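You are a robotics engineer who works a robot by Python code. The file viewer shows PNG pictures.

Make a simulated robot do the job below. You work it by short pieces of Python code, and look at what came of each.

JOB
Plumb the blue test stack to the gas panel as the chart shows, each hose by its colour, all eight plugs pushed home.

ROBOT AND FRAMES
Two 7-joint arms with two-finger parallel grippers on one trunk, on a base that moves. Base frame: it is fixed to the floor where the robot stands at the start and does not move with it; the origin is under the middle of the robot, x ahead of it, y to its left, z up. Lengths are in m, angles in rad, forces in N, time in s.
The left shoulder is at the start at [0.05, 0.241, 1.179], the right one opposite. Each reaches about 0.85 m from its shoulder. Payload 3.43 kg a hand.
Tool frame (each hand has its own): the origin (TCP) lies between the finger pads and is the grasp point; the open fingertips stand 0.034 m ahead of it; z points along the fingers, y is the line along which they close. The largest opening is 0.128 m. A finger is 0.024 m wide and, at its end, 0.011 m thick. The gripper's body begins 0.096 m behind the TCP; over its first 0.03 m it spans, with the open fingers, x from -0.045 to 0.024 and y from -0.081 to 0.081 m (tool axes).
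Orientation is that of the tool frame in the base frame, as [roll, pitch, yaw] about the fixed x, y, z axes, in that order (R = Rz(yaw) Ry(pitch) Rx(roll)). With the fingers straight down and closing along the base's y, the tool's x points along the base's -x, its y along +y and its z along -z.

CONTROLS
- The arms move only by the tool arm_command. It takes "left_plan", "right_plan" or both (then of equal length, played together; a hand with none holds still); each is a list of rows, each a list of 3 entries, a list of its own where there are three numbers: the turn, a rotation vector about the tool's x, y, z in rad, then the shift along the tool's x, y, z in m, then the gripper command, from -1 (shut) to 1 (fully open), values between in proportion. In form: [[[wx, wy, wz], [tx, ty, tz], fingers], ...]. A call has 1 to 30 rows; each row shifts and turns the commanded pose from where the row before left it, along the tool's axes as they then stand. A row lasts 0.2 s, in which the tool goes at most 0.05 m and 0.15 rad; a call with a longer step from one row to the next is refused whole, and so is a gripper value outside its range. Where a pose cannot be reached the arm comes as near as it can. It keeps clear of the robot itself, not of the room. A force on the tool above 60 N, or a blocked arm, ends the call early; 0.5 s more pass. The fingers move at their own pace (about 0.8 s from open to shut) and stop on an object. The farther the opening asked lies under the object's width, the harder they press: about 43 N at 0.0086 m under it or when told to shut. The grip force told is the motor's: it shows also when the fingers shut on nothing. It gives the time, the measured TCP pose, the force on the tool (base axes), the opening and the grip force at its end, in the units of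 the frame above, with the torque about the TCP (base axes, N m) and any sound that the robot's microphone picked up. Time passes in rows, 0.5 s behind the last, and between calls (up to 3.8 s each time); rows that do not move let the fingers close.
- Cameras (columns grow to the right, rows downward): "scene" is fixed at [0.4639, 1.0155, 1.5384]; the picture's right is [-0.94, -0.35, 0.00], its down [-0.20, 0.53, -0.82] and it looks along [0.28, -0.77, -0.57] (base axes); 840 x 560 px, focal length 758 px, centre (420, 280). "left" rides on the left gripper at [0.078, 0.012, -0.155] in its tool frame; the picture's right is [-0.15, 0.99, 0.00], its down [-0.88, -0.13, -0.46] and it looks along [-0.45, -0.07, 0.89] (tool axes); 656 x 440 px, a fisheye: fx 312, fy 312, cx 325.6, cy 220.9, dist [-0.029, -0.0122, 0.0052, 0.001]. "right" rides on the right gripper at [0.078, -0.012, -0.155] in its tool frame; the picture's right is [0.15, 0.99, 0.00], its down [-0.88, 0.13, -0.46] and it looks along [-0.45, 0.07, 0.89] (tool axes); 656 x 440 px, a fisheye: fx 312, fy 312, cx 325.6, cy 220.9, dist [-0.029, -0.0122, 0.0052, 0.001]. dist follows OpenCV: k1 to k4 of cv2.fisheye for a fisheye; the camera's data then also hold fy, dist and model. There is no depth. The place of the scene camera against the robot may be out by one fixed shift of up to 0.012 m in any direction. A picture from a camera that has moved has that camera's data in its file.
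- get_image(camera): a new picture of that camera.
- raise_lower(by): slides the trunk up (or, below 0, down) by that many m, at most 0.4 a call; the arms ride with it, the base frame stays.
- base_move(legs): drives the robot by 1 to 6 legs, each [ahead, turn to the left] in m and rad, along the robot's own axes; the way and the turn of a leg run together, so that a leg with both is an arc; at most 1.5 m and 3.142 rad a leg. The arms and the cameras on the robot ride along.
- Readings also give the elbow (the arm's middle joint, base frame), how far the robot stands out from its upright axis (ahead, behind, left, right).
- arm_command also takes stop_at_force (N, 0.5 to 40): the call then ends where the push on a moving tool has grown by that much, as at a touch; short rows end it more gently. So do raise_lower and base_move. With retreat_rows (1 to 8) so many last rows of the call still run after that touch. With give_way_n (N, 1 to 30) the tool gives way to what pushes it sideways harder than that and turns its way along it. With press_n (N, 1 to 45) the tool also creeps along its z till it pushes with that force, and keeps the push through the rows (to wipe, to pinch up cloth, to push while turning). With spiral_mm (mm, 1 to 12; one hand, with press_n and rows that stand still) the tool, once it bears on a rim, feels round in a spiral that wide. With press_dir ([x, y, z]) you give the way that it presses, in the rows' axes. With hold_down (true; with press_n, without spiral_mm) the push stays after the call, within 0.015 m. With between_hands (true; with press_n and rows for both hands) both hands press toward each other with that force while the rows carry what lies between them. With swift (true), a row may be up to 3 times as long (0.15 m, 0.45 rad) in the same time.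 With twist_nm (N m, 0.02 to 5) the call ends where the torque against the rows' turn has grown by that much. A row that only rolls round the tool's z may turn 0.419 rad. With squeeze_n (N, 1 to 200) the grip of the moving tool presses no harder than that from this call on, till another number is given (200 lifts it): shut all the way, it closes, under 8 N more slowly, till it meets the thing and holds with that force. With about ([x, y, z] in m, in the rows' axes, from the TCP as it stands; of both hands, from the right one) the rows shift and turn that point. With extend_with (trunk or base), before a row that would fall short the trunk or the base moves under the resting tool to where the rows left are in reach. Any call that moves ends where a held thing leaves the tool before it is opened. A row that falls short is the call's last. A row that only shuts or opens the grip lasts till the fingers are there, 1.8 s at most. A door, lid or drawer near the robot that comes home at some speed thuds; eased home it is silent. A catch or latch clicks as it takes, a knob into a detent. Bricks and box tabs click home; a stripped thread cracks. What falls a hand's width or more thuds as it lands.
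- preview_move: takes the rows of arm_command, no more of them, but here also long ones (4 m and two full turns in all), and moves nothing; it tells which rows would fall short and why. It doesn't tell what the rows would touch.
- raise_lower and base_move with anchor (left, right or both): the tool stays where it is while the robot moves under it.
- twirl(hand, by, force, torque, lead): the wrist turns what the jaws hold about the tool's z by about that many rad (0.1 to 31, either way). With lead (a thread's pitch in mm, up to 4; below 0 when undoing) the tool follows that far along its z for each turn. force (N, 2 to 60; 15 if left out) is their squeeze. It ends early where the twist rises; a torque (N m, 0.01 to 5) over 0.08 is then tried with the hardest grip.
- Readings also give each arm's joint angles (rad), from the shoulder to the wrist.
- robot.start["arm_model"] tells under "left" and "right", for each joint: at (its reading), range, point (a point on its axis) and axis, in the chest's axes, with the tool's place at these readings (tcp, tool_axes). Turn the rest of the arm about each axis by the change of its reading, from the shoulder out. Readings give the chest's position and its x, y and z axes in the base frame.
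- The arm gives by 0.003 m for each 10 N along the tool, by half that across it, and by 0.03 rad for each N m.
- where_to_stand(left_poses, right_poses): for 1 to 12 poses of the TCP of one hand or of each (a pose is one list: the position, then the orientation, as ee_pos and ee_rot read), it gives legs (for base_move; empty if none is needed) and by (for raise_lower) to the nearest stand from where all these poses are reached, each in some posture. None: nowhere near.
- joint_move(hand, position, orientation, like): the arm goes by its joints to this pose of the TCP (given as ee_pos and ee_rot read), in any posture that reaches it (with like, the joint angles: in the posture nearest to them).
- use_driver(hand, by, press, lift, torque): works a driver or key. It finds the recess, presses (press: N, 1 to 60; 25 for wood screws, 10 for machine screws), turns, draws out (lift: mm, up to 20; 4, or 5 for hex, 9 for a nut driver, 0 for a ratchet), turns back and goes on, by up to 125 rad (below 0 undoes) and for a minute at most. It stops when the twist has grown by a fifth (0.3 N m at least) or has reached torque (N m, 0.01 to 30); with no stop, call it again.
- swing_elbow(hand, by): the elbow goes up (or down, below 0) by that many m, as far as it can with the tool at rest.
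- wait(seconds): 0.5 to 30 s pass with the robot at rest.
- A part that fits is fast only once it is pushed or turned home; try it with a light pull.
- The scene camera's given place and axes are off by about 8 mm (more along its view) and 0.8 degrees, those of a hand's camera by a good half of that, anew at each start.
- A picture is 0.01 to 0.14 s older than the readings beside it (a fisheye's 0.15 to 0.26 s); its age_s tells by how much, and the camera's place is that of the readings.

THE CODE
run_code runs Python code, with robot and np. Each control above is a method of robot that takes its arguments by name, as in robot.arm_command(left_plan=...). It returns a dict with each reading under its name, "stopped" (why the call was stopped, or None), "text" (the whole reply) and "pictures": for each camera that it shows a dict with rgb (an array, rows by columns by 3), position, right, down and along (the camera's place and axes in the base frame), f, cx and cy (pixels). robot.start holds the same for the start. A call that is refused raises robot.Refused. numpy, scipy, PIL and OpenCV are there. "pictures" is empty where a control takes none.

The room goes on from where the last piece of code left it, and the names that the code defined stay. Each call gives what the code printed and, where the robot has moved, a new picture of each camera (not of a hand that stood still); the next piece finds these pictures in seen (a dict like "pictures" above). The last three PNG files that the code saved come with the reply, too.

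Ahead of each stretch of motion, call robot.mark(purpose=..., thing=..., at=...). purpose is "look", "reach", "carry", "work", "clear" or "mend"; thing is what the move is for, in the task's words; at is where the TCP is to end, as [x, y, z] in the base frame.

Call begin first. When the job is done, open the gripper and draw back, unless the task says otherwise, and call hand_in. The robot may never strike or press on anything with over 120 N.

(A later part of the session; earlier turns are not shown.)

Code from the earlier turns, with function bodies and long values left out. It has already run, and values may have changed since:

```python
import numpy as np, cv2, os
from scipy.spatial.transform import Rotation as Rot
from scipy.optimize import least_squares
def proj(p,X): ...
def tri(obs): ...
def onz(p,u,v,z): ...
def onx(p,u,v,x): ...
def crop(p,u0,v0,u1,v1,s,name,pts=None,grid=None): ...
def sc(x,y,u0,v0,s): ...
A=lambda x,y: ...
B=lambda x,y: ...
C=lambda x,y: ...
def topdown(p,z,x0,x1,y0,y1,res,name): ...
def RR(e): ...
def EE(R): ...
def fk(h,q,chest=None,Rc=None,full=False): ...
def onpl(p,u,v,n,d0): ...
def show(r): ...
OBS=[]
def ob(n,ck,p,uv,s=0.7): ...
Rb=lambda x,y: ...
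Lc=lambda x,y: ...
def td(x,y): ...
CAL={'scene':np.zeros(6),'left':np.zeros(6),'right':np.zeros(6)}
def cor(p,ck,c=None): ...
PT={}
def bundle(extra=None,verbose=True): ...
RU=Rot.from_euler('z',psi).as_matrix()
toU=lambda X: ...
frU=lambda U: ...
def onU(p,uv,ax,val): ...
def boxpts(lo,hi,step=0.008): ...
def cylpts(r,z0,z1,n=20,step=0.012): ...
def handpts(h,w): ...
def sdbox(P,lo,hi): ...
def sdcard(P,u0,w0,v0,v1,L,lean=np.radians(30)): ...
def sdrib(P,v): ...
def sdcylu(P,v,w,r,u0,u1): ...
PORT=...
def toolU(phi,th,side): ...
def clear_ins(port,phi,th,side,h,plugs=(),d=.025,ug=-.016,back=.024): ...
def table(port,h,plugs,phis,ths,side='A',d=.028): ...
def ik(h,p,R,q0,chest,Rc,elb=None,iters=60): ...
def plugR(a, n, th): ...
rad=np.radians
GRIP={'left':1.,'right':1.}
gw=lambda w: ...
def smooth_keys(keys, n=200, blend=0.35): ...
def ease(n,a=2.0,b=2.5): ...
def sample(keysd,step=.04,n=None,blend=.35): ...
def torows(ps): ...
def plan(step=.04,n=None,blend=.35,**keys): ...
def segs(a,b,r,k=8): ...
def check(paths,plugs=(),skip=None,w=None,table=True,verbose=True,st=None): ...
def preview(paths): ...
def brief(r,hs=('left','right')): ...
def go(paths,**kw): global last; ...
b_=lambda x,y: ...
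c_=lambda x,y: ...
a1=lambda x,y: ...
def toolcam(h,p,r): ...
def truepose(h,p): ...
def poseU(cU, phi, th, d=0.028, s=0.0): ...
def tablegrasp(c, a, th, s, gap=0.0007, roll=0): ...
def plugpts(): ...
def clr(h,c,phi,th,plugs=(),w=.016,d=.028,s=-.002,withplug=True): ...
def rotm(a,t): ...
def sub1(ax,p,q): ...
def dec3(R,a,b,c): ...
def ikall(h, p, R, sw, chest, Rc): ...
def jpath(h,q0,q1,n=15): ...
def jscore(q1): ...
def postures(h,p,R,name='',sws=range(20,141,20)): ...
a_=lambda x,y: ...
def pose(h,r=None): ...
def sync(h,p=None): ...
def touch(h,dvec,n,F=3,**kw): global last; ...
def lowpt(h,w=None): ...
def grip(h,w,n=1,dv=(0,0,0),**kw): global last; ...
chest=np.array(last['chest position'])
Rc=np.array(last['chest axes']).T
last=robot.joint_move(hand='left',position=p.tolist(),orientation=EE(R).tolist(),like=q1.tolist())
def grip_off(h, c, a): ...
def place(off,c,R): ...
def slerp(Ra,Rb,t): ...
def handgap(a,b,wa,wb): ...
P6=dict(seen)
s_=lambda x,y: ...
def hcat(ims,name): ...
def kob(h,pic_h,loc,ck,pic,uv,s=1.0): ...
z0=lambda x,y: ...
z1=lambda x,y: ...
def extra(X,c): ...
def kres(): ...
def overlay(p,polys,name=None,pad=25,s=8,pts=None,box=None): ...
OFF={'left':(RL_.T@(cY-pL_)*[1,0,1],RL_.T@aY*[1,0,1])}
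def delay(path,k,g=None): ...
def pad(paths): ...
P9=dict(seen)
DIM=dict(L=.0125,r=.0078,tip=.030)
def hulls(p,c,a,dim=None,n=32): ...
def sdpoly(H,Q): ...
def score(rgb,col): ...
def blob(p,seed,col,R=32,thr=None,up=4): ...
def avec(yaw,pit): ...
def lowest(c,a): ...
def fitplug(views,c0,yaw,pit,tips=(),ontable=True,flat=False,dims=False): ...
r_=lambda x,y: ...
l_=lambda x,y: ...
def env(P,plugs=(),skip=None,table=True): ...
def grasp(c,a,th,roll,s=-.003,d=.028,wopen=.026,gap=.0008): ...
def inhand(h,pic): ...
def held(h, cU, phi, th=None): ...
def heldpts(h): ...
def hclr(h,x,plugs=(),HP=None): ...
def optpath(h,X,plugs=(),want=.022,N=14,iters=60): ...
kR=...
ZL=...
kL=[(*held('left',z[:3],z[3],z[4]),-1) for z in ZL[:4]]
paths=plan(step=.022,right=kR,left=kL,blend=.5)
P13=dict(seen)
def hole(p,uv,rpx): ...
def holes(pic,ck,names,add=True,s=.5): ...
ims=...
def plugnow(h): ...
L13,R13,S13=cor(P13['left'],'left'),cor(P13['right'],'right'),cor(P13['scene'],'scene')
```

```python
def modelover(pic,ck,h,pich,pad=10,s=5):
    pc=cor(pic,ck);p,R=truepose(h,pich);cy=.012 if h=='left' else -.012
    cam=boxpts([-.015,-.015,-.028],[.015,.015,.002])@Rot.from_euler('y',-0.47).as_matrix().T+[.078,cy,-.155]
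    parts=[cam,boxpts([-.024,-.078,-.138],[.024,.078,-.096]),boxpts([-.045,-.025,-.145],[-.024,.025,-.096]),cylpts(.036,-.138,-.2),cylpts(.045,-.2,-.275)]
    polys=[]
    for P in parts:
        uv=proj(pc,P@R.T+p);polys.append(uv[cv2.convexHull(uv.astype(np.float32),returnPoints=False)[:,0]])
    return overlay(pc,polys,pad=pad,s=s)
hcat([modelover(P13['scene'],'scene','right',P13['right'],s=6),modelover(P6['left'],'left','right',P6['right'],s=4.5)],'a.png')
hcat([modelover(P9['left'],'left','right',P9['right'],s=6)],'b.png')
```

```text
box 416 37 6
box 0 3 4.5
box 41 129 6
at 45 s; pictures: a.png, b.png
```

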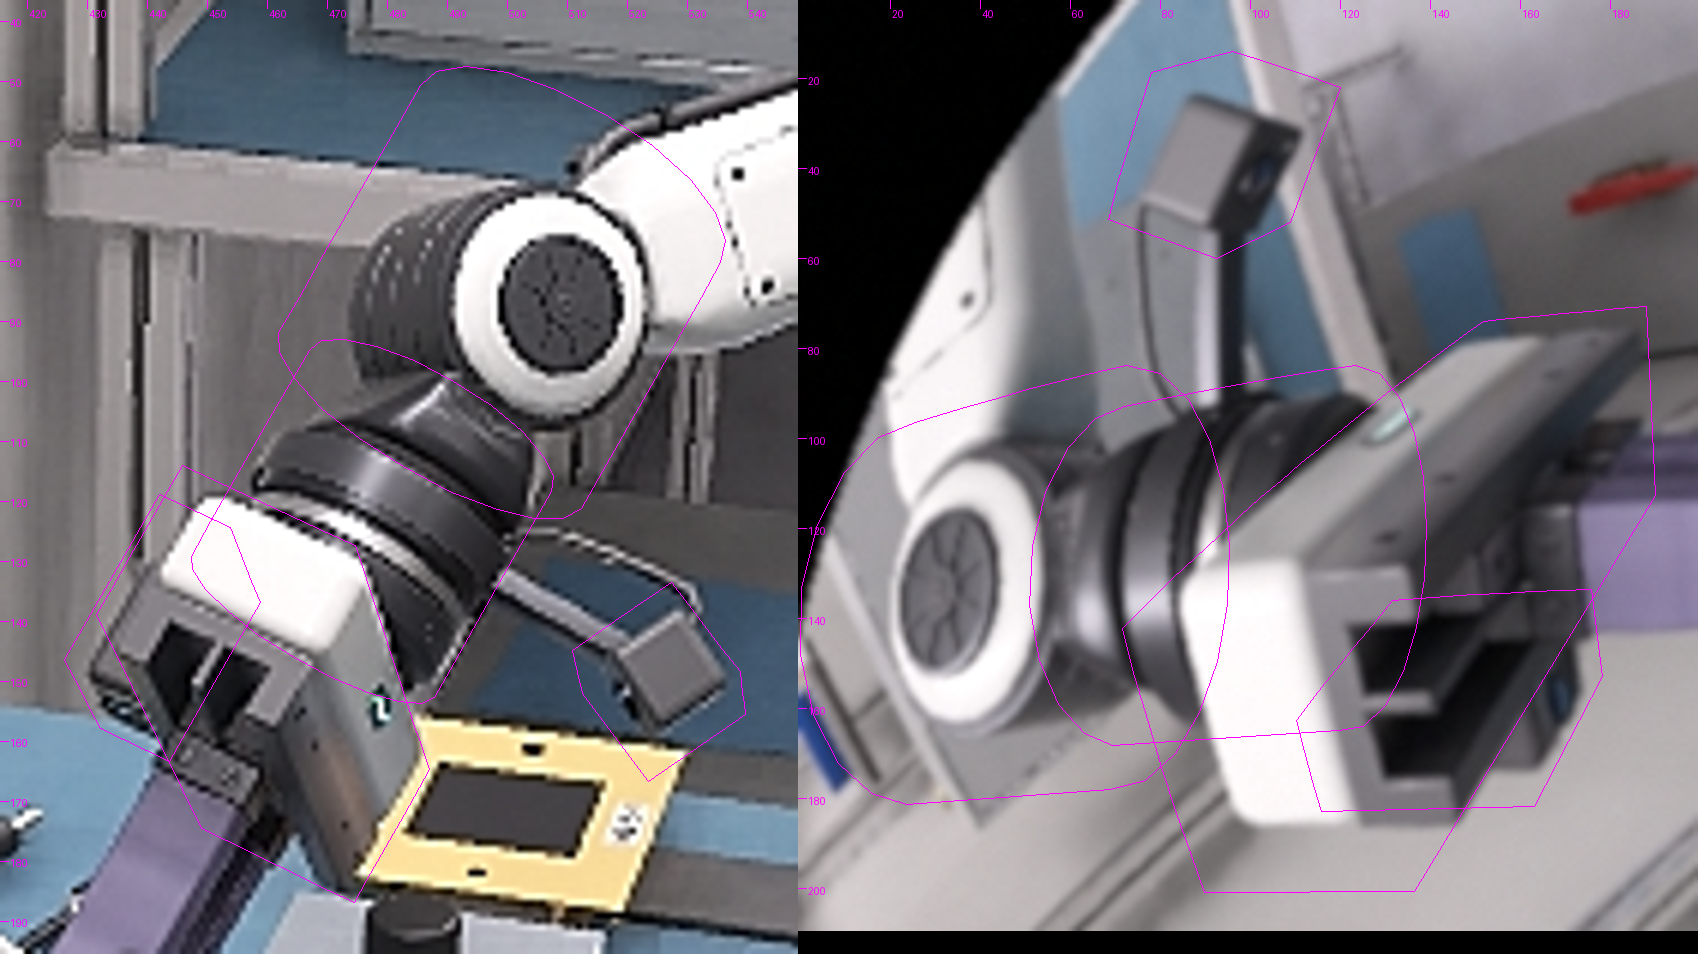

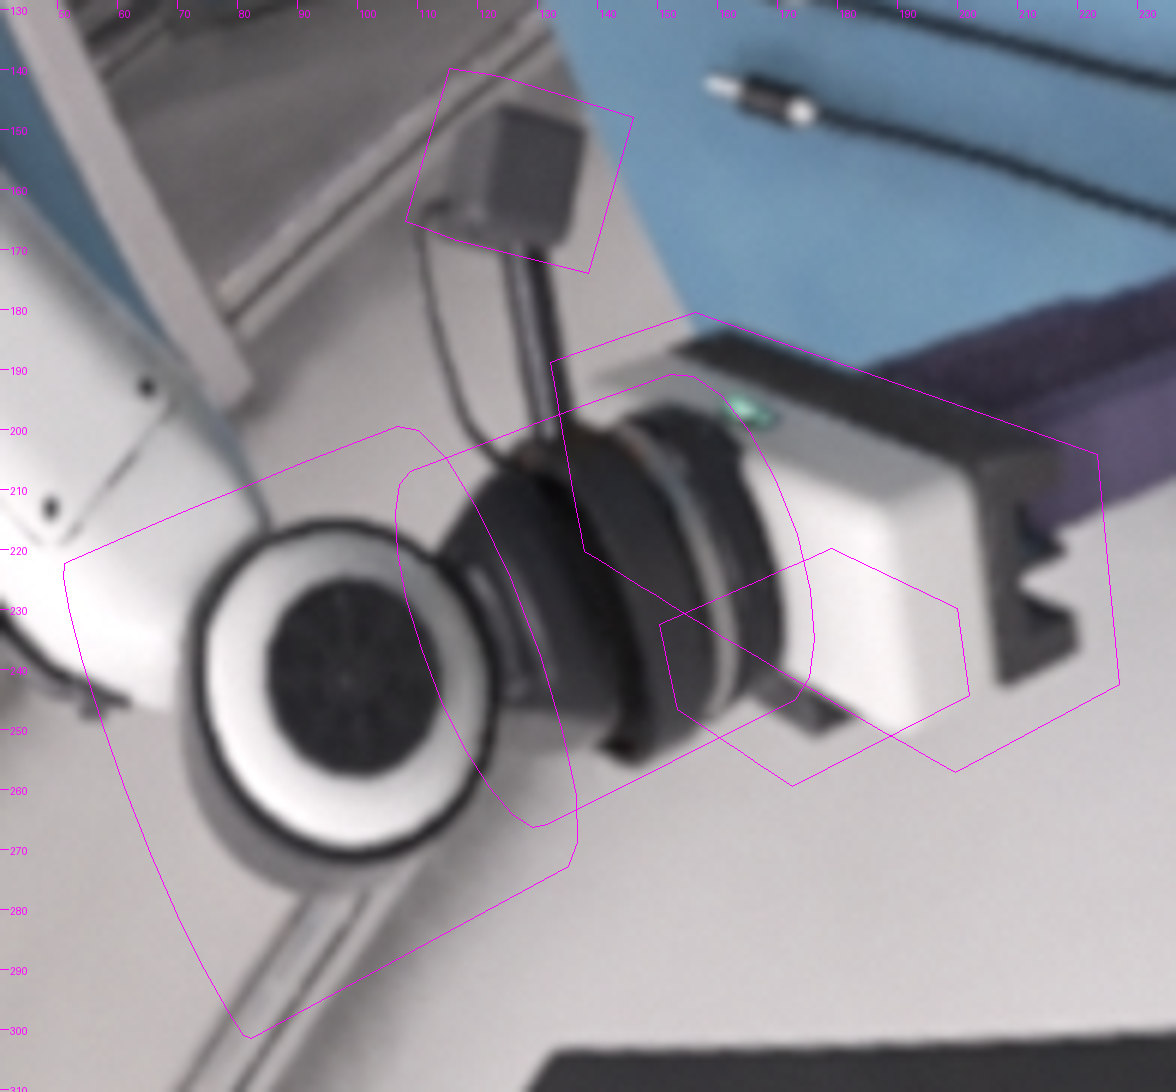

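```python
for n in PORT: PORT[n]=tuple(np.round(toU(PT[n])[1:],4))
print(PORT)
def pre_(n,back=.006): return [-.0005-.030-back,*PORT[n]]
kL=[(*held('left',z[:3],z[3],z[4]),-1) for z in ZL[4:-1]]+[(*held('left',[-.038,.256,.061],71,13.5),-1),(*held('left',pre_('H2OUT'),72),-1)]
kR=[(*held('right',[-.044,-.06,.08],-45),-1),(*held('right',pre_('VENT',.007),-45),-1)]
paths=plan(step=.02,right=kR,left=kL,blend=.5);check(paths,w=.015);preview(paths)
```

```text
{'AIR': (np.float64(-0.0797), np.float64(0.1306)), 'N2': (np.float64(0.0005), np.float64(0.1304)), 'H2': (np.float64(0.0803), np.float64(0.1309)), 'SAMPLE': (np.float64(-0.0796), np.float64(0.057)), 'VENT': (np.float64(0.0003), np.float64(0.0556)), 'DRAIN': (np.float64(0.0799), np.float64(0.0558)), 'AIRIN': (np.float64(0.2465), np.float64(0.1305)), 'H2IN': (np.float64(0.341), np.float64(0.1298)), 'H2OUT': (np.float64(0.2459), np.float64(0.0547)), 'AIROUT': (np.float64(0.3409), np.float64(0.0548))}
r 0 [-0.057 -0.181  0.132] body 0.101 rack fing 0.049 unit arm 0.171 rack e 0.000 [ 1.36  1.19 -1.56  1.97  1.86 -0.67  0.68]
r 1 [-0.057 -0.177  0.131] body 0.099 unit fing 0.048 unit arm 0.171 rack e 0.000 [ 1.36  1.18 -1.57  1.97  1.84 -0.67  0.7 ]
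r 2 [-0.057 -0.169  0.128] body 0.093 unit fing 0.047 unit arm 0.171 rack e 0.000 [ 1.36  1.16 -1.58  1.98  1.81 -0.65  0.73]
r 3 [-0.057 -0.159  0.125] body 0.088 unit fing 0.047 unit arm 0.172 rack e 0.000 [ 1.37  1.13 -1.59  1.98  1.77 -0.64  0.78]
r 4 [-0.057 -0.15   0.122] body 0.084 unit fing 0.044 ports arm 0.172 rack e 0.000 [ 1.37  1.11 -1.6   1.99  1.73 -0.62  0.82]
r 5 [-0.056 -0.14   0.119] body 0.077 unit fing 0.040 ports arm 0.164 unit e 0.000 [ 1.37  1.08 -1.61  1.99  1.7  -0.61  0.86]
r 6 [-0.056 -0.131  0.116] body 0.070 unit fing 0.038 ports arm 0.157 unit e 0.000 [ 1.37  1.06 -1.62  1.99  1.66 -0.6   0.91]
r 7 [-0.056 -0.121  0.113] body 0.064 unit fing 0.037 ports arm 0.149 unit e 0.000 [ 1.37  1.03 -1.63  1.99  1.62 -0.59  0.96]
r 8 [-0.056 -0.111  0.11 ] body 0.060 unit fing 0.038 ports arm 0.142 unit e 0.000 [ 1.37  1.   -1.64  1.99  1.57 -0.58  1.  ]
r 9 [-0.056 -0.102  0.107] body 0.057 unit fing 0.036 ports arm 0.135 unit e 0.000 [ 1.37  0.97 -1.65  1.98  1.53 -0.57  1.05]
r 10 [-0.056 -0.092  0.103] body 0.055 unit fing 0.034 ports arm 0.128 unit e 0.000 [ 1.37  0.95 -1.66  1.98  1.49 -0.56  1.09]
r 11 [-0.055 -0.083  0.1  ] body 0.054 unit fing 0.034 ports arm 0.121 unit e 0.000 [ 1.36  0.92 -1.66  1.97  1.45 -0.56  1.14]
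r 12 [-0.055 -0.074  0.097] body 0.054 unit fing 0.033 ports arm 0.115 unit e 0.000 [ 1.36  0.89 -1.67  1.97  1.41 -0.55  1.18]
r 13 [-0.054 -0.064  0.093] body 0.053 unit fing 0.034 ports arm 0.109 unit e 0.000 [ 1.35  0.86 -1.67  1.96  1.37 -0.55  1.22]
r 14 [-0.053 -0.055  0.089] body 0.052 unit fing 0.037 ports arm 0.103 unit e 0.000 [ 1.34  0.83 -1.67  1.94  1.34 -0.55  1.26]
r 15 [-0.052 -0.046  0.086] body 0.050 card fing 0.033 ports arm 0.097 unit e 0.000 [ 1.34  0.8  -1.67  1.93  1.3  -0.55  1.29]
r 16 [-0.051 -0.036  0.082] body 0.046 card fing 0.030 ports arm 0.092 unit e 0.000 [ 1.33  0.77 -1.67  1.92  1.27 -0.55  1.33]
r 17 [-0.05  -0.027  0.078] body 0.042 card fing 0.029 ports arm 0.088 unit e 0.000 [ 1.32  0.74 -1.67  1.9   1.24 -0.55  1.36]
r 18 [-0.05  -0.021  0.076] body 0.039 ports fing 0.028 ports arm 0.085 unit e 0.000 [ 1.31  0.72 -1.67  1.89  1.22 -0.55  1.37]
r 19 [-0.05  -0.019  0.075] body 0.038 ports fing 0.028 ports arm 0.084 unit e 0.000 [ 1.31  0.71 -1.67  1.89  1.21 -0.55  1.38]
right min body 0.038 fing 0.028 arm 0.084 ikerr 0.0000 end q [ 1.31  0.71 -1.67  1.89  1.21 -0.55  1.38] elbow [ 0.6386 -0.2116  1.1153]
l 0 [-0.046  0.141  0.209] body 0.034 card fing 0.041 unit arm 0.044 ribs e 0.000 [ 2.09  0.85 -2.05  1.82  2.05 -1.05  0.85]
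l 1 [-0.046  0.148  0.209] body 0.034 card fing 0.042 unit arm 0.042 ribs e 0.000 [ 2.08  0.88 -2.04  1.81  2.06 -1.05  0.82]
l 2 [-0.046  0.165  0.21 ] body 0.034 card fing 0.043 unit arm 0.041 ribs e 0.000 [ 2.07  0.94 -2.03  1.8   2.1  -1.07  0.74]
l 3 [-0.047  0.184  0.21 ] body 0.034 card fing 0.044 unit arm 0.044 ribs e 0.000 [ 2.05  1.01 -2.02  1.79  2.13 -1.09  0.66]
l 4 [-0.048  0.203  0.21 ] body 0.033 card fing 0.045 unit arm 0.045 ribs e 0.000 [ 2.03  1.07 -2.01  1.76  2.18 -1.11  0.57]
l 5 [-0.049  0.222  0.208] body 0.032 card fing 0.044 card arm 0.052 ribs e 0.000 [ 2.01  1.12 -2.    1.73  2.22 -1.13  0.48]
l 6 [-0.05   0.24   0.206] body 0.030 card fing 0.042 card arm 0.064 ribs e 0.000 [ 1.98  1.17 -1.99  1.69  2.28 -1.15  0.38]
l 7 [-0.052  0.258  0.201] body 0.029 card fing 0.042 card arm 0.066 card e 0.000 [ 1.95  1.21 -1.99  1.65  2.34 -1.18  0.29]
l 8 [-0.052  0.273  0.195] body 0.025 card fing 0.041 card arm 0.059 card e 0.000 [ 1.91  1.24 -1.98  1.6   2.4  -1.19  0.19]
l 9 [-0.052  0.286  0.187] body 0.019 card fing 0.041 card arm 0.054 card e 0.000 [ 1.86  1.26 -1.98  1.54  2.47 -1.21  0.1 ]
l 10 [-0.051  0.295  0.177] body 0.017 card fing 0.042 card arm 0.051 card e 0.000 [ 1.8   1.27 -1.98  1.49  2.54 -1.21  0.  ]
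l 11 [-0.05   0.302  0.165] body 0.020 card fing 0.040 ports arm 0.050 card e 0.000 [ 1.74  1.27 -1.97  1.44  2.62 -1.22 -0.09]
l 12 [-0.05   0.306  0.151] body 0.020 card fing 0.037 ports arm 0.050 card e 0.000 [ 1.68  1.26 -1.97  1.39  2.7  -1.21 -0.18]
l 13 [-0.049  0.307  0.137] body 0.020 card fing 0.035 ports arm 0.053 card e 0.000 [ 1.61  1.26 -1.97  1.36  2.78 -1.2  -0.27]
l 14 [-0.048  0.306  0.121] body 0.020 card fing 0.034 ports arm 0.056 card e 0.000 [ 1.5   1.25 -1.92  1.33  2.84 -1.19 -0.34]
l 15 [-0.048  0.301  0.105] body 0.019 card fing 0.034 ports arm 0.056 card e 0.000 [ 1.28  1.25 -1.7   1.31  2.84 -1.18 -0.37]
l 16 [-0.047  0.293  0.089] body 0.018 card fing 0.032 ports arm 0.053 card e 0.000 [ 1.07  1.23 -1.51  1.31  2.84 -1.15 -0.4 ]
l 17 [-0.047  0.283  0.073] body 0.016 card fing 0.028 ports arm 0.046 card e 0.000 [ 0.88  1.2  -1.33  1.3   2.84 -1.12 -0.43]
l 18 [-0.047  0.275  0.065] body 0.011 card fing 0.027 ports arm 0.039 left e 0.000 [ 0.79  1.19 -1.24  1.32  2.84 -1.08 -0.45]
l 19 [-0.047  0.271  0.063] body 0.010 card fing 0.026 ports arm 0.035 left e 0.000 [ 0.76  1.18 -1.21  1.33  2.84 -1.06 -0.45]
left min body 0.010 fing 0.026 arm 0.035 ikerr 0.0001 end q [ 0.76  1.18 -1.21  1.33  2.84 -1.06 -0.45] elbow [0.4518 0.7303 1.0885]
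19 rows: every row is in reach
at 45 s; pictures: scene
```

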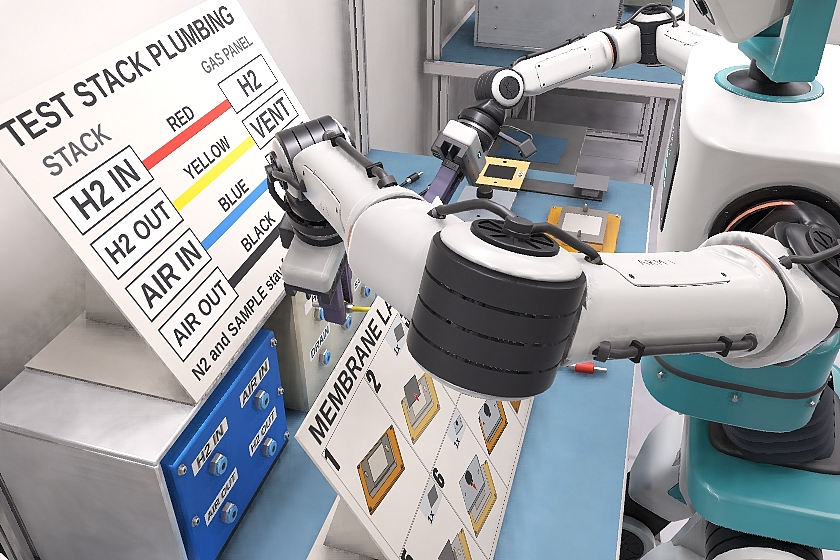

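```python
pL_,RL_=pose('left')
for sw in(85,95,105):
    q,m,E,W=[o for o in ikall('left',pL_,RL_,rad(sw),chest,Rc) if o[1]>0 and o[0][1]<1.57 and o[0][5]<0][0]
    s=dict(last);s['left_joint angles']=q;print(sw,E.round(3));check({'left':paths['left']},w=.015,verbose=False,st=s)
```

```text
85 [0.564 0.688 1.194]
left min body 0.010 fing 0.026 arm 0.027 ikerr 0.0000 end q [ 0.76  1.18 -1.21  1.33  2.84 -1.06 -0.45] elbow [0.4518 0.7303 1.0885]
95 [0.558 0.687 1.234]
left min body 0.010 fing 0.026 arm 0.034 ikerr 0.0000 end q [ 0.76  1.18 -1.21  1.33  2.84 -1.06 -0.45] elbow [0.4518 0.7303 1.0885]
105 [0.552 0.68  1.273]
left min body 0.010 fing 0.026 arm 0.035 ikerr 0.0001 end q [ 0.76  1.18 -1.21  1.33  2.84 -1.06 -0.45] elbow [0.4518 0.7303 1.0885]
at 45 s; pictures: none, as the robot has not moved
```

```python
robot.mark(purpose='carry',thing='yellow hose to H2 OUT and VENT',at=kL[-1][0].tolist())
r=go(paths)
```

```text
stopped: None t 48.8
right [0.8082 0.2266 0.8933] U [-0.0507 -0.0173  0.0743] F [0.8, -0.1, -0.5] M [-0.03, -0.01, -0.01] w 0.0145 g 43.2 q [1.299, 0.709, -1.656, 1.897, 1.189, -0.56, 1.398] el [0.6379, -0.211, 1.1118]
left [0.7945 0.514  0.8828] U [-0.0468  0.2704  0.0638] F [0.0, 0.3, -0.5] M [0.01, 0.0, 0.02] w 0.0145 g 42.5 q [0.836, 1.199, -1.311, 1.337, 2.88, -1.063, -0.469] el [0.4545, 0.7334, 1.0946]
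  > left joints allow a turn about the tool's z of: [2.793, -3.316]
  > right joints allow a turn about the tool's z of: [1.745, -6.283]
  > stops so far: 1
right err [-0.0012  0.0017 -0.0007] [ 0.004 -0.002  0.001]
left err [-0.     -0.0005  0.001 ] [ 0.002 -0.003 -0.01 ]
at 49 s; pictures: scene, right, left
```

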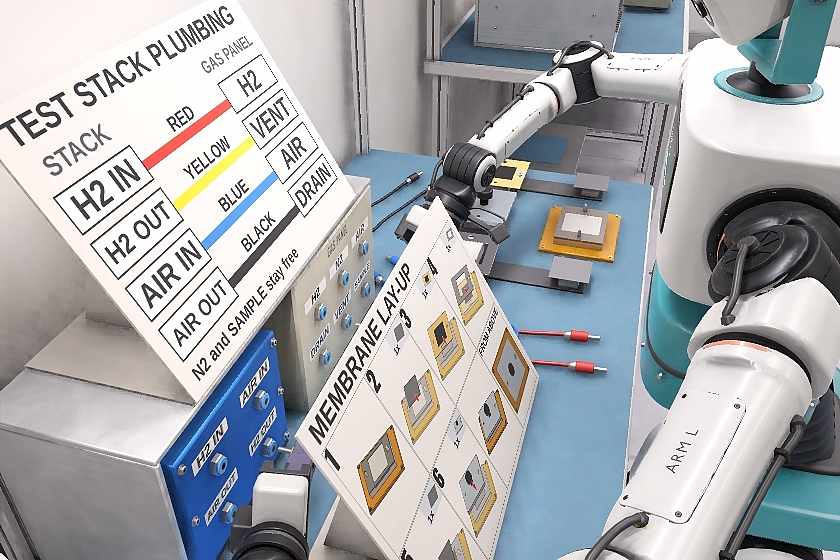

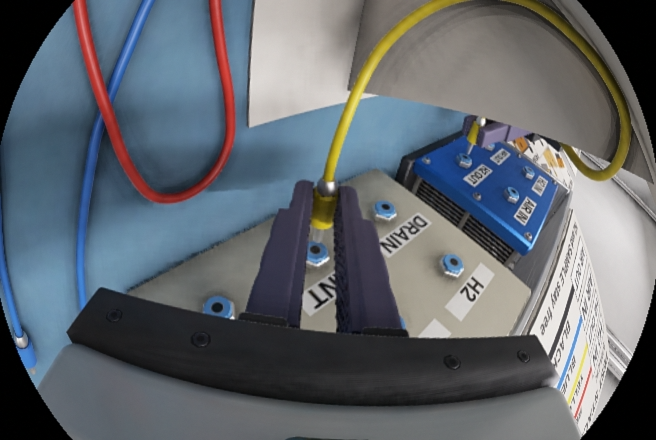

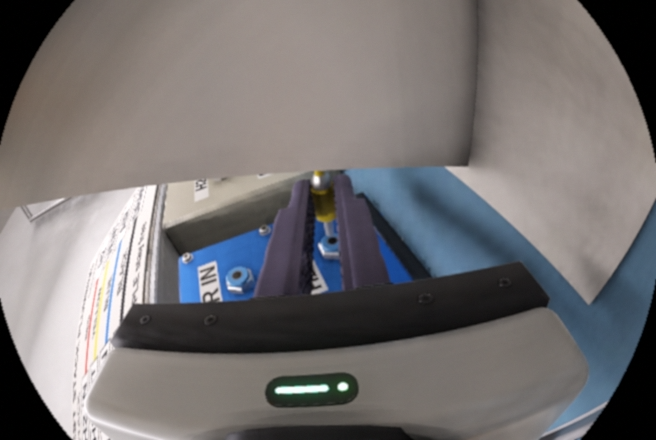

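```python
P14=dict(seen);sync('left',P14['left']);sync('right',P14['right'])
def align_view(pics,h,port,cks,s=12,pad=14):
    c,a=plugnow(h);tip=c+a*DIM['tip'];print(h,'tip U',toU(tip),'port U',toU(PT[port]),'axis',a@RU);ims=[]
    for ck in cks:
        pc=cor(pics[ck],ck);ims.append(overlay(pc,hulls(pc,c,a)[:2],pad=pad,s=s,pts=proj(pc,PT[port])))
    return ims
hcat(align_view(P14,'left','H2OUT',['left','right','scene'],s=10,pad=10),'a.png')
hcat(align_view(P14,'right','VENT',['right']),'b.png')
```

```text
left tip U [-0.0054  0.2456  0.0558] port U [-0.0007  0.2459  0.0547] axis [ 1.     -0.0086  0.0003]
box 299 167 10
box 453 111 10
box 262 434 10
right tip U [-0.0087  0.0032  0.0544] port U [-0.0003  0.0003  0.0556] axis [ 1.     -0.001   0.0021]
box 294 169 12
at 49 s; pictures: a.png, b.png
```

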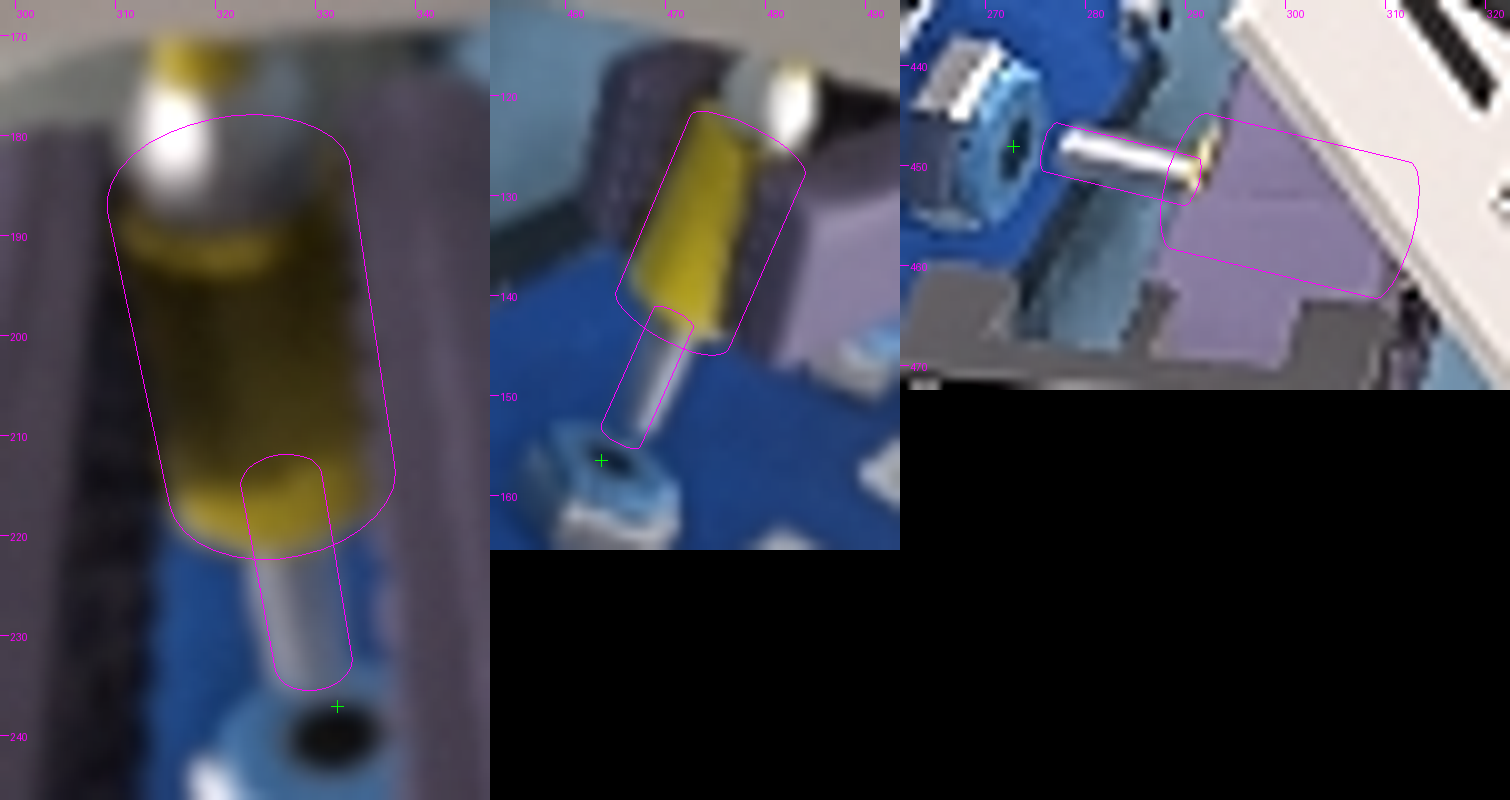

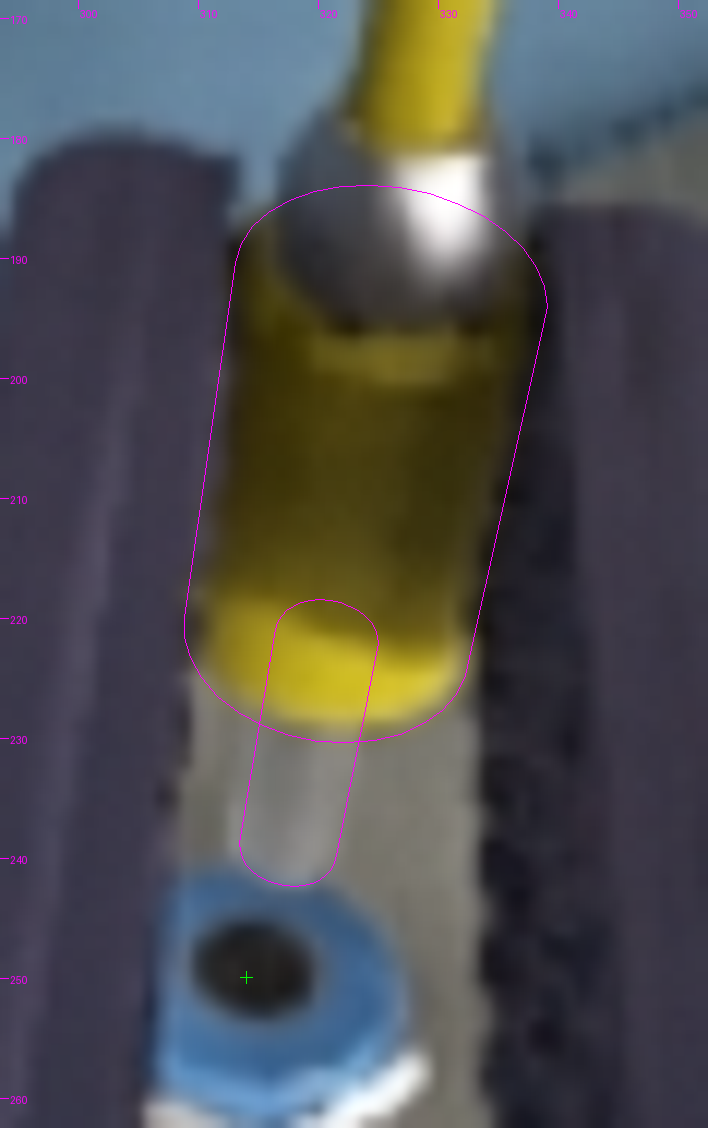

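```python
UD=RU[:,0]
def tipU(h,r=None):
    p,R=pose(h,r);return toU(p+R@(OFF[h][0]+OFF[h][1]*DIM['tip']))
def feed(h,dist,lat=(0,0),F=10,step=.002):
    global last
    p,R=pose(h);n=int(np.ceil(abs(dist)/step));rows=[[[0,0,0],(R.T@(RU@[dist/n,*(np.array(lat)*(.5 if i<2 else 0))])).tolist(),GRIP[h]] for i in range(n)]
    last=robot.arm_command(**{h+'_plan':rows},stop_at_force=F);brief(last,[h]);print('tip',tipU(h),'F_U',np.array(last[h+'_contact_force'])@RU);return last
robot.mark(purpose='work',thing='yellow plug into H2 OUT',at=held('left',[-.013,*PORT['H2OUT']],72)[0].tolist())
r=feed('left',.026,lat=(.0008,-.0005),F=10)
```

```text
stopped: stopped in row 13 (left hand): the force on the tool changed by as much as was asked; the commanded pose now lies on the row's line, as far along as the tool got t 52.4
left [0.815  0.5169 0.8831] U [-0.0262  0.272   0.0641] F [-1.5, 1.2, 0.8] M [0.02, 0.01, -0.01] w 0.0145 g 43.2 q [0.59, 1.059, -0.852, 1.225, 2.585, -1.175, -0.297] el [0.4568, 0.7121, 1.0513]
  > left joints allow a turn about the tool's z of: [2.967, -3.316]
  > stops so far: 1
  > stopped in row 13 (left hand): the force on the tool changed by as much as was asked; the commanded pose now lies on the row's line, as far along as the tool got
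tip [0.0137 0.2465 0.0557] F_U [-1.4241  1.2892  0.8   ]
at 52 s; pictures: scene, left
```

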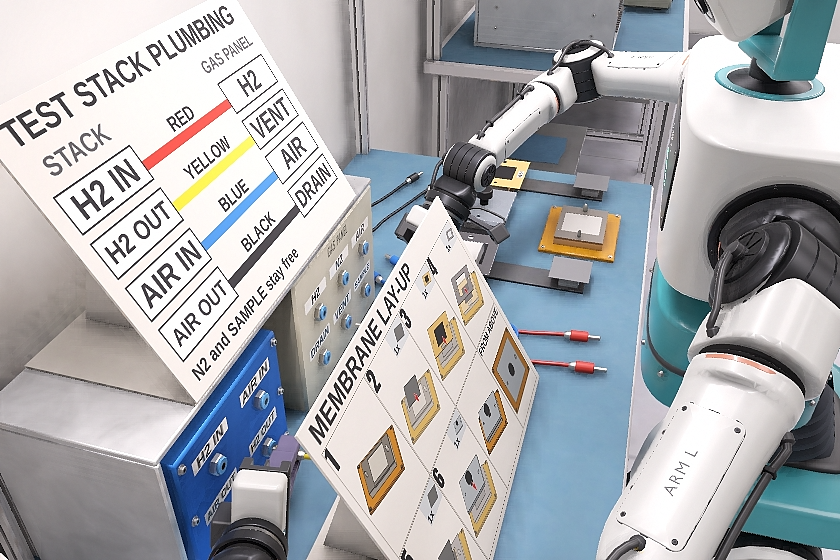

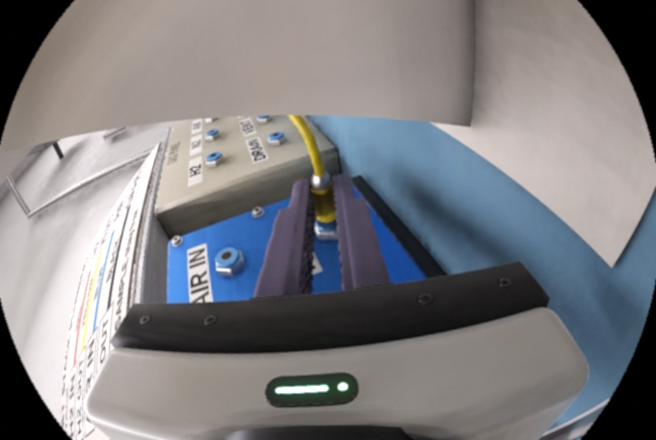

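```python
sync('left',seen['left']);Rp=robot.get_image(camera='right')['pictures']['right']
hcat([crop(Rp,445,120,495,175,14,'/tmp/t.bmp'),crop(seen['left'],300,165,350,250,9,'/tmp/t.bmp')],'a.png');print(tipU('left'))
```

```text
[0.0133 0.2479 0.0548]
at 52 s; pictures: a.png
```

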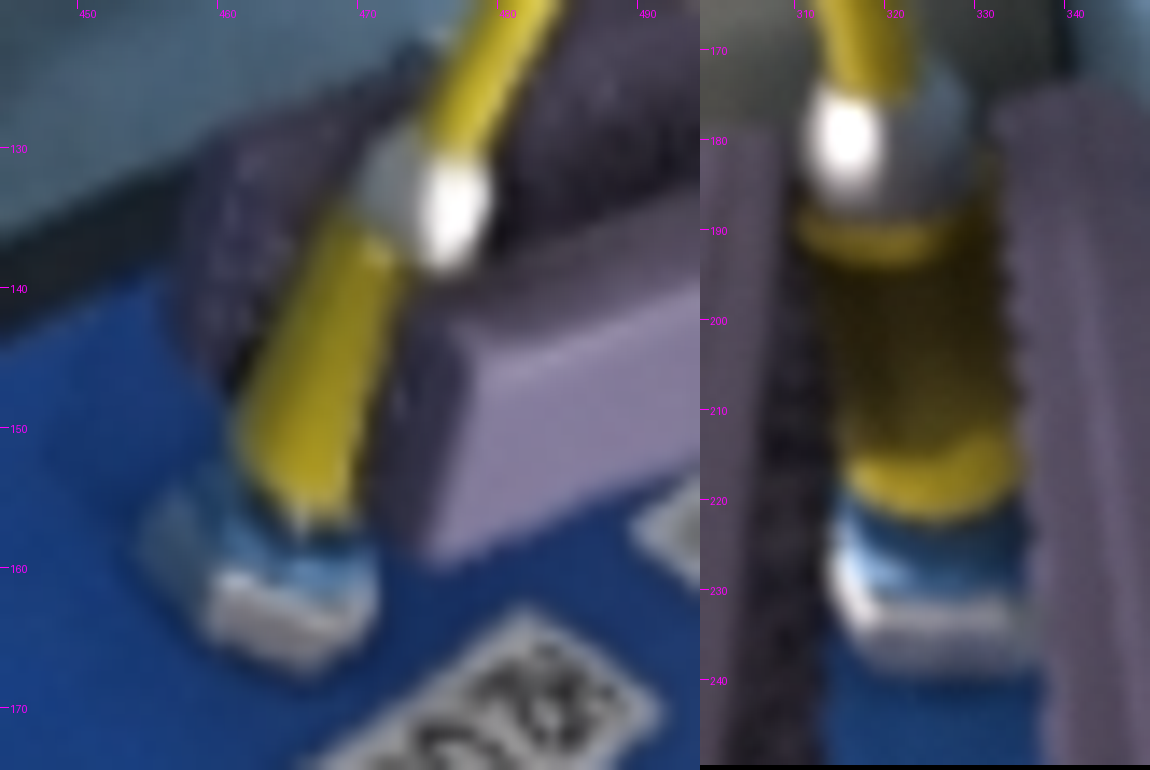

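```python
r=feed('left',.012,F=25,step=.0015)
sync('left');print(tipU('left'));Rp=robot.get_image(camera='right')['pictures']['right']
hcat([crop(Rp,445,120,495,175,14,'/tmp/t.bmp'),crop(robot.get_image(camera='left')['pictures']['left'],300,165,350,250,9,'/tmp/t.bmp')],'a.png')
```

```text
stopped: None t 54.1
left [0.8177 0.5166 0.8832] U [-0.0235  0.2715  0.0642] F [-16.6, 0.7, 1.3] M [-0.06, 0.04, -0.16] w 0.0145 g 43.5 q [0.585, 1.023, -0.801, 1.192, 2.534, -1.204, -0.276] el [0.4627, 0.7094, 1.0455]
  > left joints allow a turn about the tool's z of: [2.967, -3.316]
  > heard: snap
  > stops so far: 1
tip [0.0162 0.2458 0.0558] F_U [-16.5265   1.7107   1.3   ]
[0.0172 0.2466 0.0556]
at 55 s; pictures: scene, left, a.png
```

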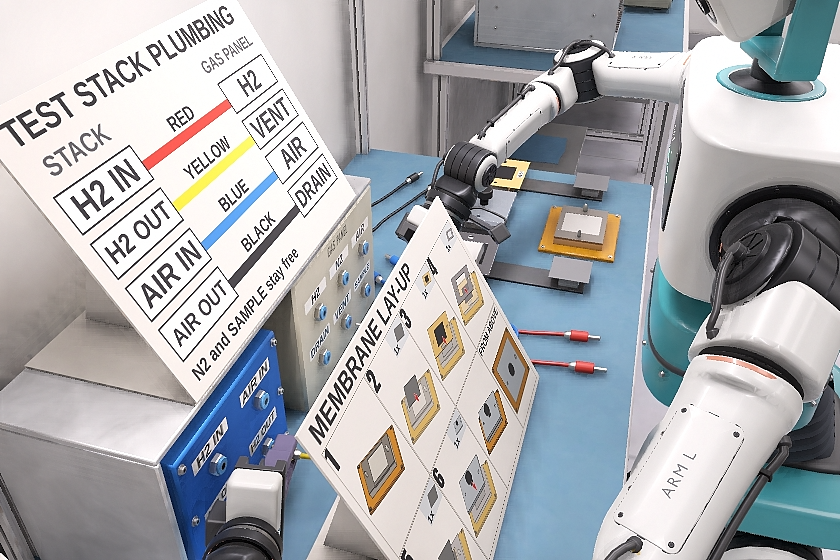

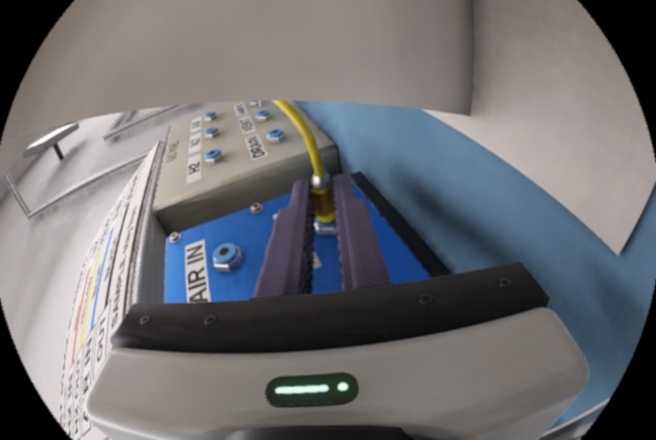

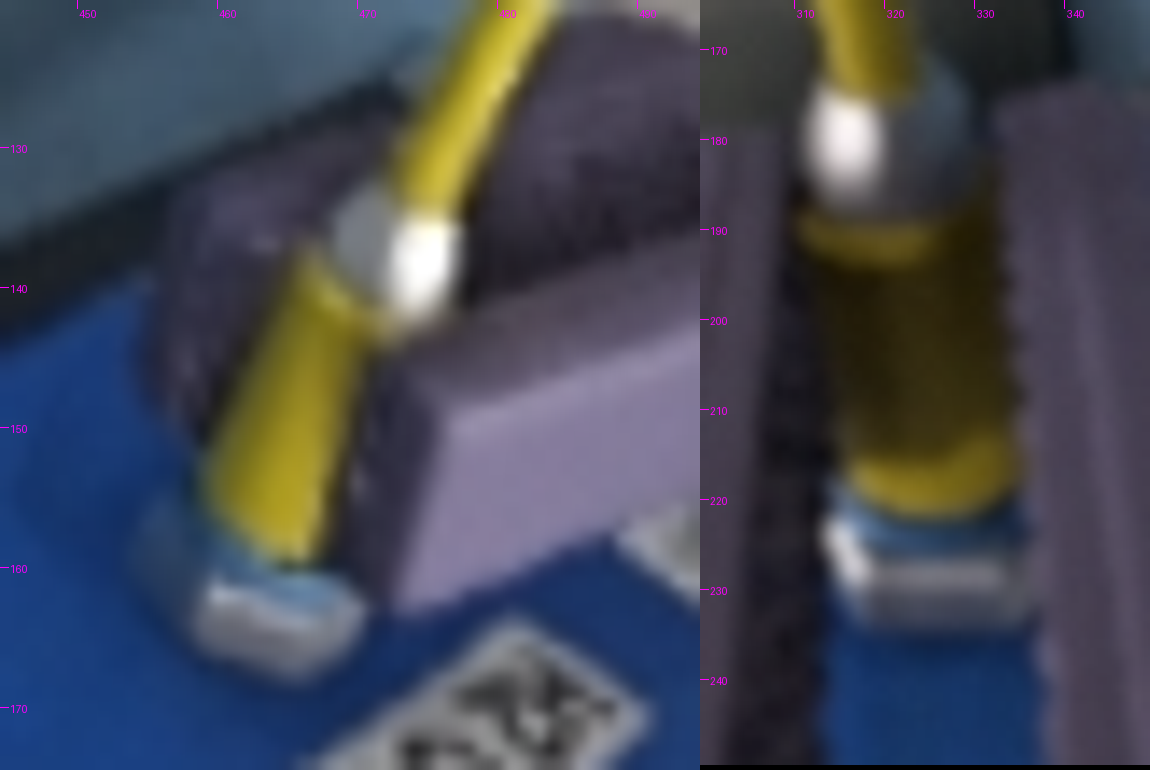

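```python
robot.mark(purpose='work',thing='yellow plug in H2 OUT, light pull',at=pose('left')[0].tolist())
r=feed('left',-.012,F=24,step=.003)
```

```text
stopped: None t 56.1
left [0.8185 0.517  0.8828] U [-0.0227  0.2719  0.0638] F [5.4, 1.2, 0.0] M [0.05, 0.06, 0.11] w 0.0145 g 43.1 q [0.553, 1.047, -0.787, 1.237, 2.546, -1.161, -0.278] el [0.4581, 0.7087, 1.0479]
  > left joints allow a turn about the tool's z of: [2.967, -3.316]
  > stops so far: 1
tip [0.0176 0.247  0.0556] F_U [5.4631 0.8686 0.    ]
at 56 s; pictures: scene
```

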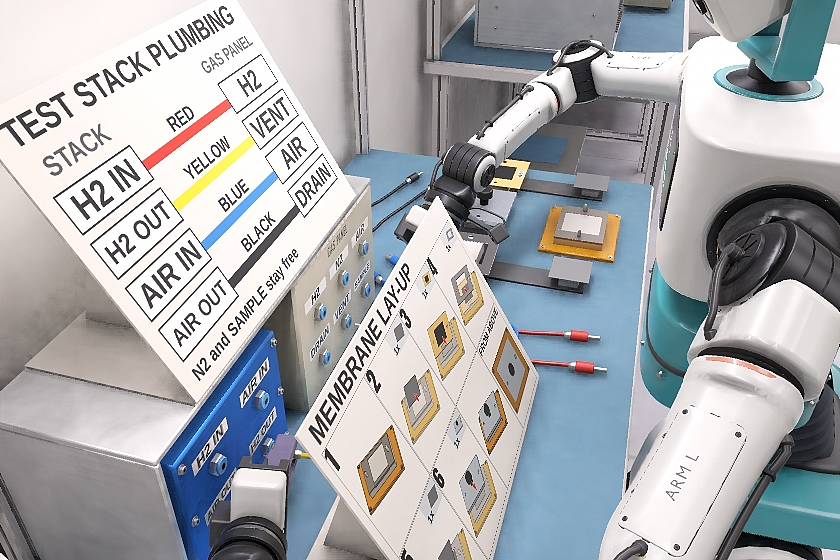

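```python
robot.mark(purpose='clear',thing='yellow plug in H2 OUT',at=pose('left')[0].tolist())
r=grip('left',.027)
P15={h:sync(h) for h in('left','right')}
hcat(align_view(P15,'right','VENT',['right','left'],s=9,pad=12),'a.png')
```

```text
stopped: None t 57.7
left [0.8186 0.5148 0.8824] U [-0.0227  0.2697  0.0634] F [-0.2, 0.0, 0.4] M [0.02, 0.01, 0.02] w 0.0273 g 0.0 q [0.55, 1.047, -0.785, 1.241, 2.545, -1.159, -0.276] el [0.4581, 0.7087, 1.0479]
  > left joints allow a turn about the tool's z of: [2.967, -3.316]
  > stops so far: 1
right tip U [-0.0077  0.0015  0.0545] port U [-0.0003  0.0003  0.0556] axis [ 1.     -0.      0.0028]
box 296 171 9
box 235 60 9
at 58 s; pictures: scene, left, a.png
```

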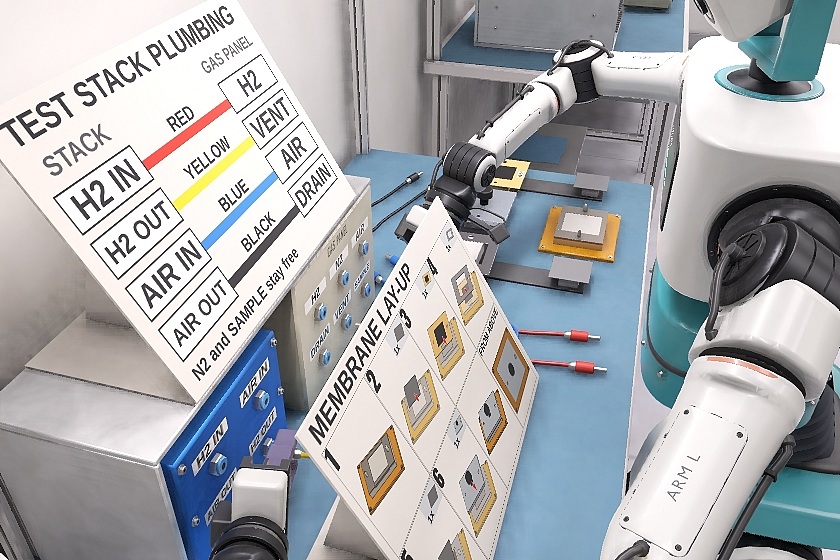

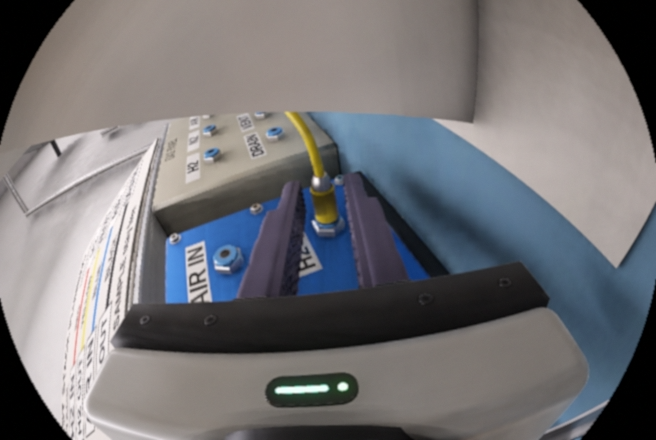

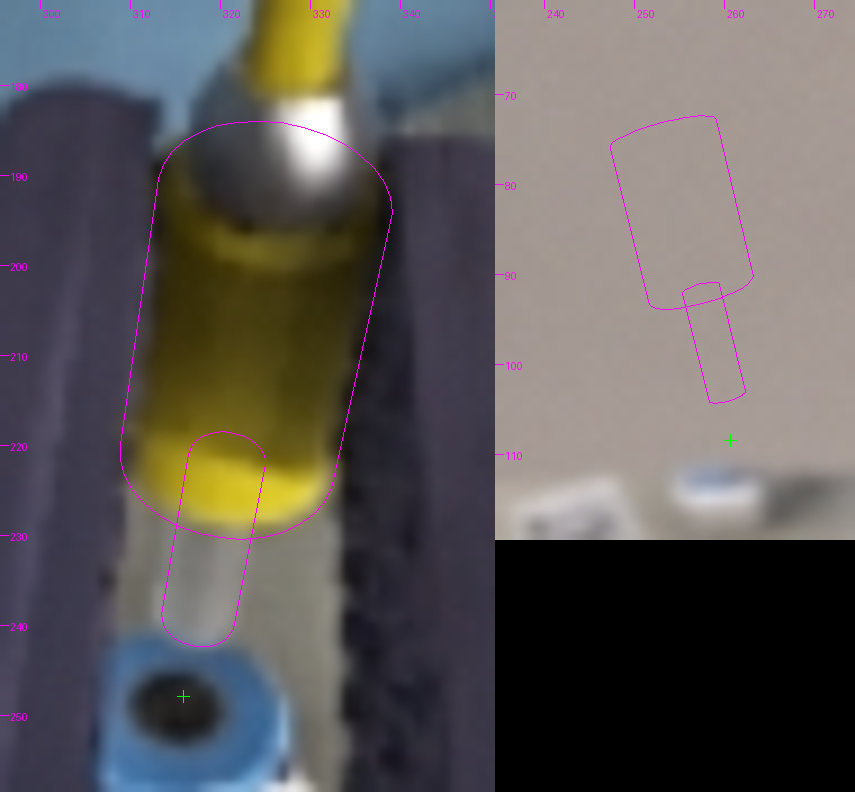

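```python
def aim(h,port,pic,show=True):
    # port mouth relative to the plug tip (U axes): pose readings fused with the mouth's pixel in the hand camera
    Ps=[truepose(h,pic),(np.array(last[h+'_ee_pos']),RR(last[h+'_ee_rot']))];X0=np.mean([R.T@(PT[port]-p) for p,R in Ps],0);R=Ps[0][1]
    T=inhand(h,pic);uv=hole(pic,proj(T,X0),5)
    s=least_squares(lambda X:np.r_[(X-X0)/.001,(proj(T,X)-uv)/.7],X0,x_scale=1e-3);tip=OFF[h][0]+OFF[h][1]*DIM['tip']
    d0=(R@(X0-tip))@RU;d=(R@(s.x-tip))@RU;print('pixel',uv.round(1),'model',proj(T,X0).round(1),'prior',d0,'fused',d,'axis',(R@OFF[h][1])@RU);return d
def insert(h,port,d,F2=25):
    robot.mark(purpose='work',thing='plug into '+port,at=(pose(h)[0]+UD*(d[0]+.0175)).tolist())
    r=feed(h,d[0]+.010,lat=d[1:],F=6,step=.0025)
    if r['stopped'] and tipU(h)[0]<.004: print('ON THE RIM');return False
    r=feed(h,.0175-tipU(h)[0]+.009,F=F2,step=.0025)
    return 'snap' in r['text']
d=aim('right','VENT',P15['right'])
ok=insert('right','VENT',d);print(ok)
```

```text
pixel [315.3 249.2] model [316.1 248.9] prior [ 0.0081 -0.0013  0.0015] fused [ 0.0082 -0.0018  0.0013] axis [ 1.     -0.      0.0028]
stopped: None t 60.5
right [0.8257 0.2265 0.8928] U [-0.0332 -0.0185  0.0738] F [-3.7, 0.7, 0.6] M [0.05, -0.01, 0.05] w 0.0145 g 43.5 q [1.307, 0.688, -1.658, 1.822, 1.292, -0.545, 1.293] el [0.6429, -0.209, 1.1157]
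  > right joints allow a turn about the tool's z of: [2.443, -6.283]
  > stops so far: 1
tip [0.0088 0.001  0.0544] F_U [-3.6504  0.9243  0.6   ]
stopped: None t 62.3
right [0.8354 0.2277 0.8929] U [-0.0234 -0.0179  0.0739] F [-15.0, -5.1, 1.5] M [-0.07, 0.24, 0.18] w 0.0145 g 43.2 q [1.312, 0.667, -1.651, 1.768, 1.379, -0.552, 1.21] el [0.6476, -0.1969, 1.1164]
  > right joints allow a turn about the tool's z of: [1.92, -6.283]
  > heard: snap
  > stops so far: 1
tip [0.0183 0.0018 0.0541] F_U [-15.283   -4.1761   1.5   ]
True
at 62 s; pictures: scene, right
```

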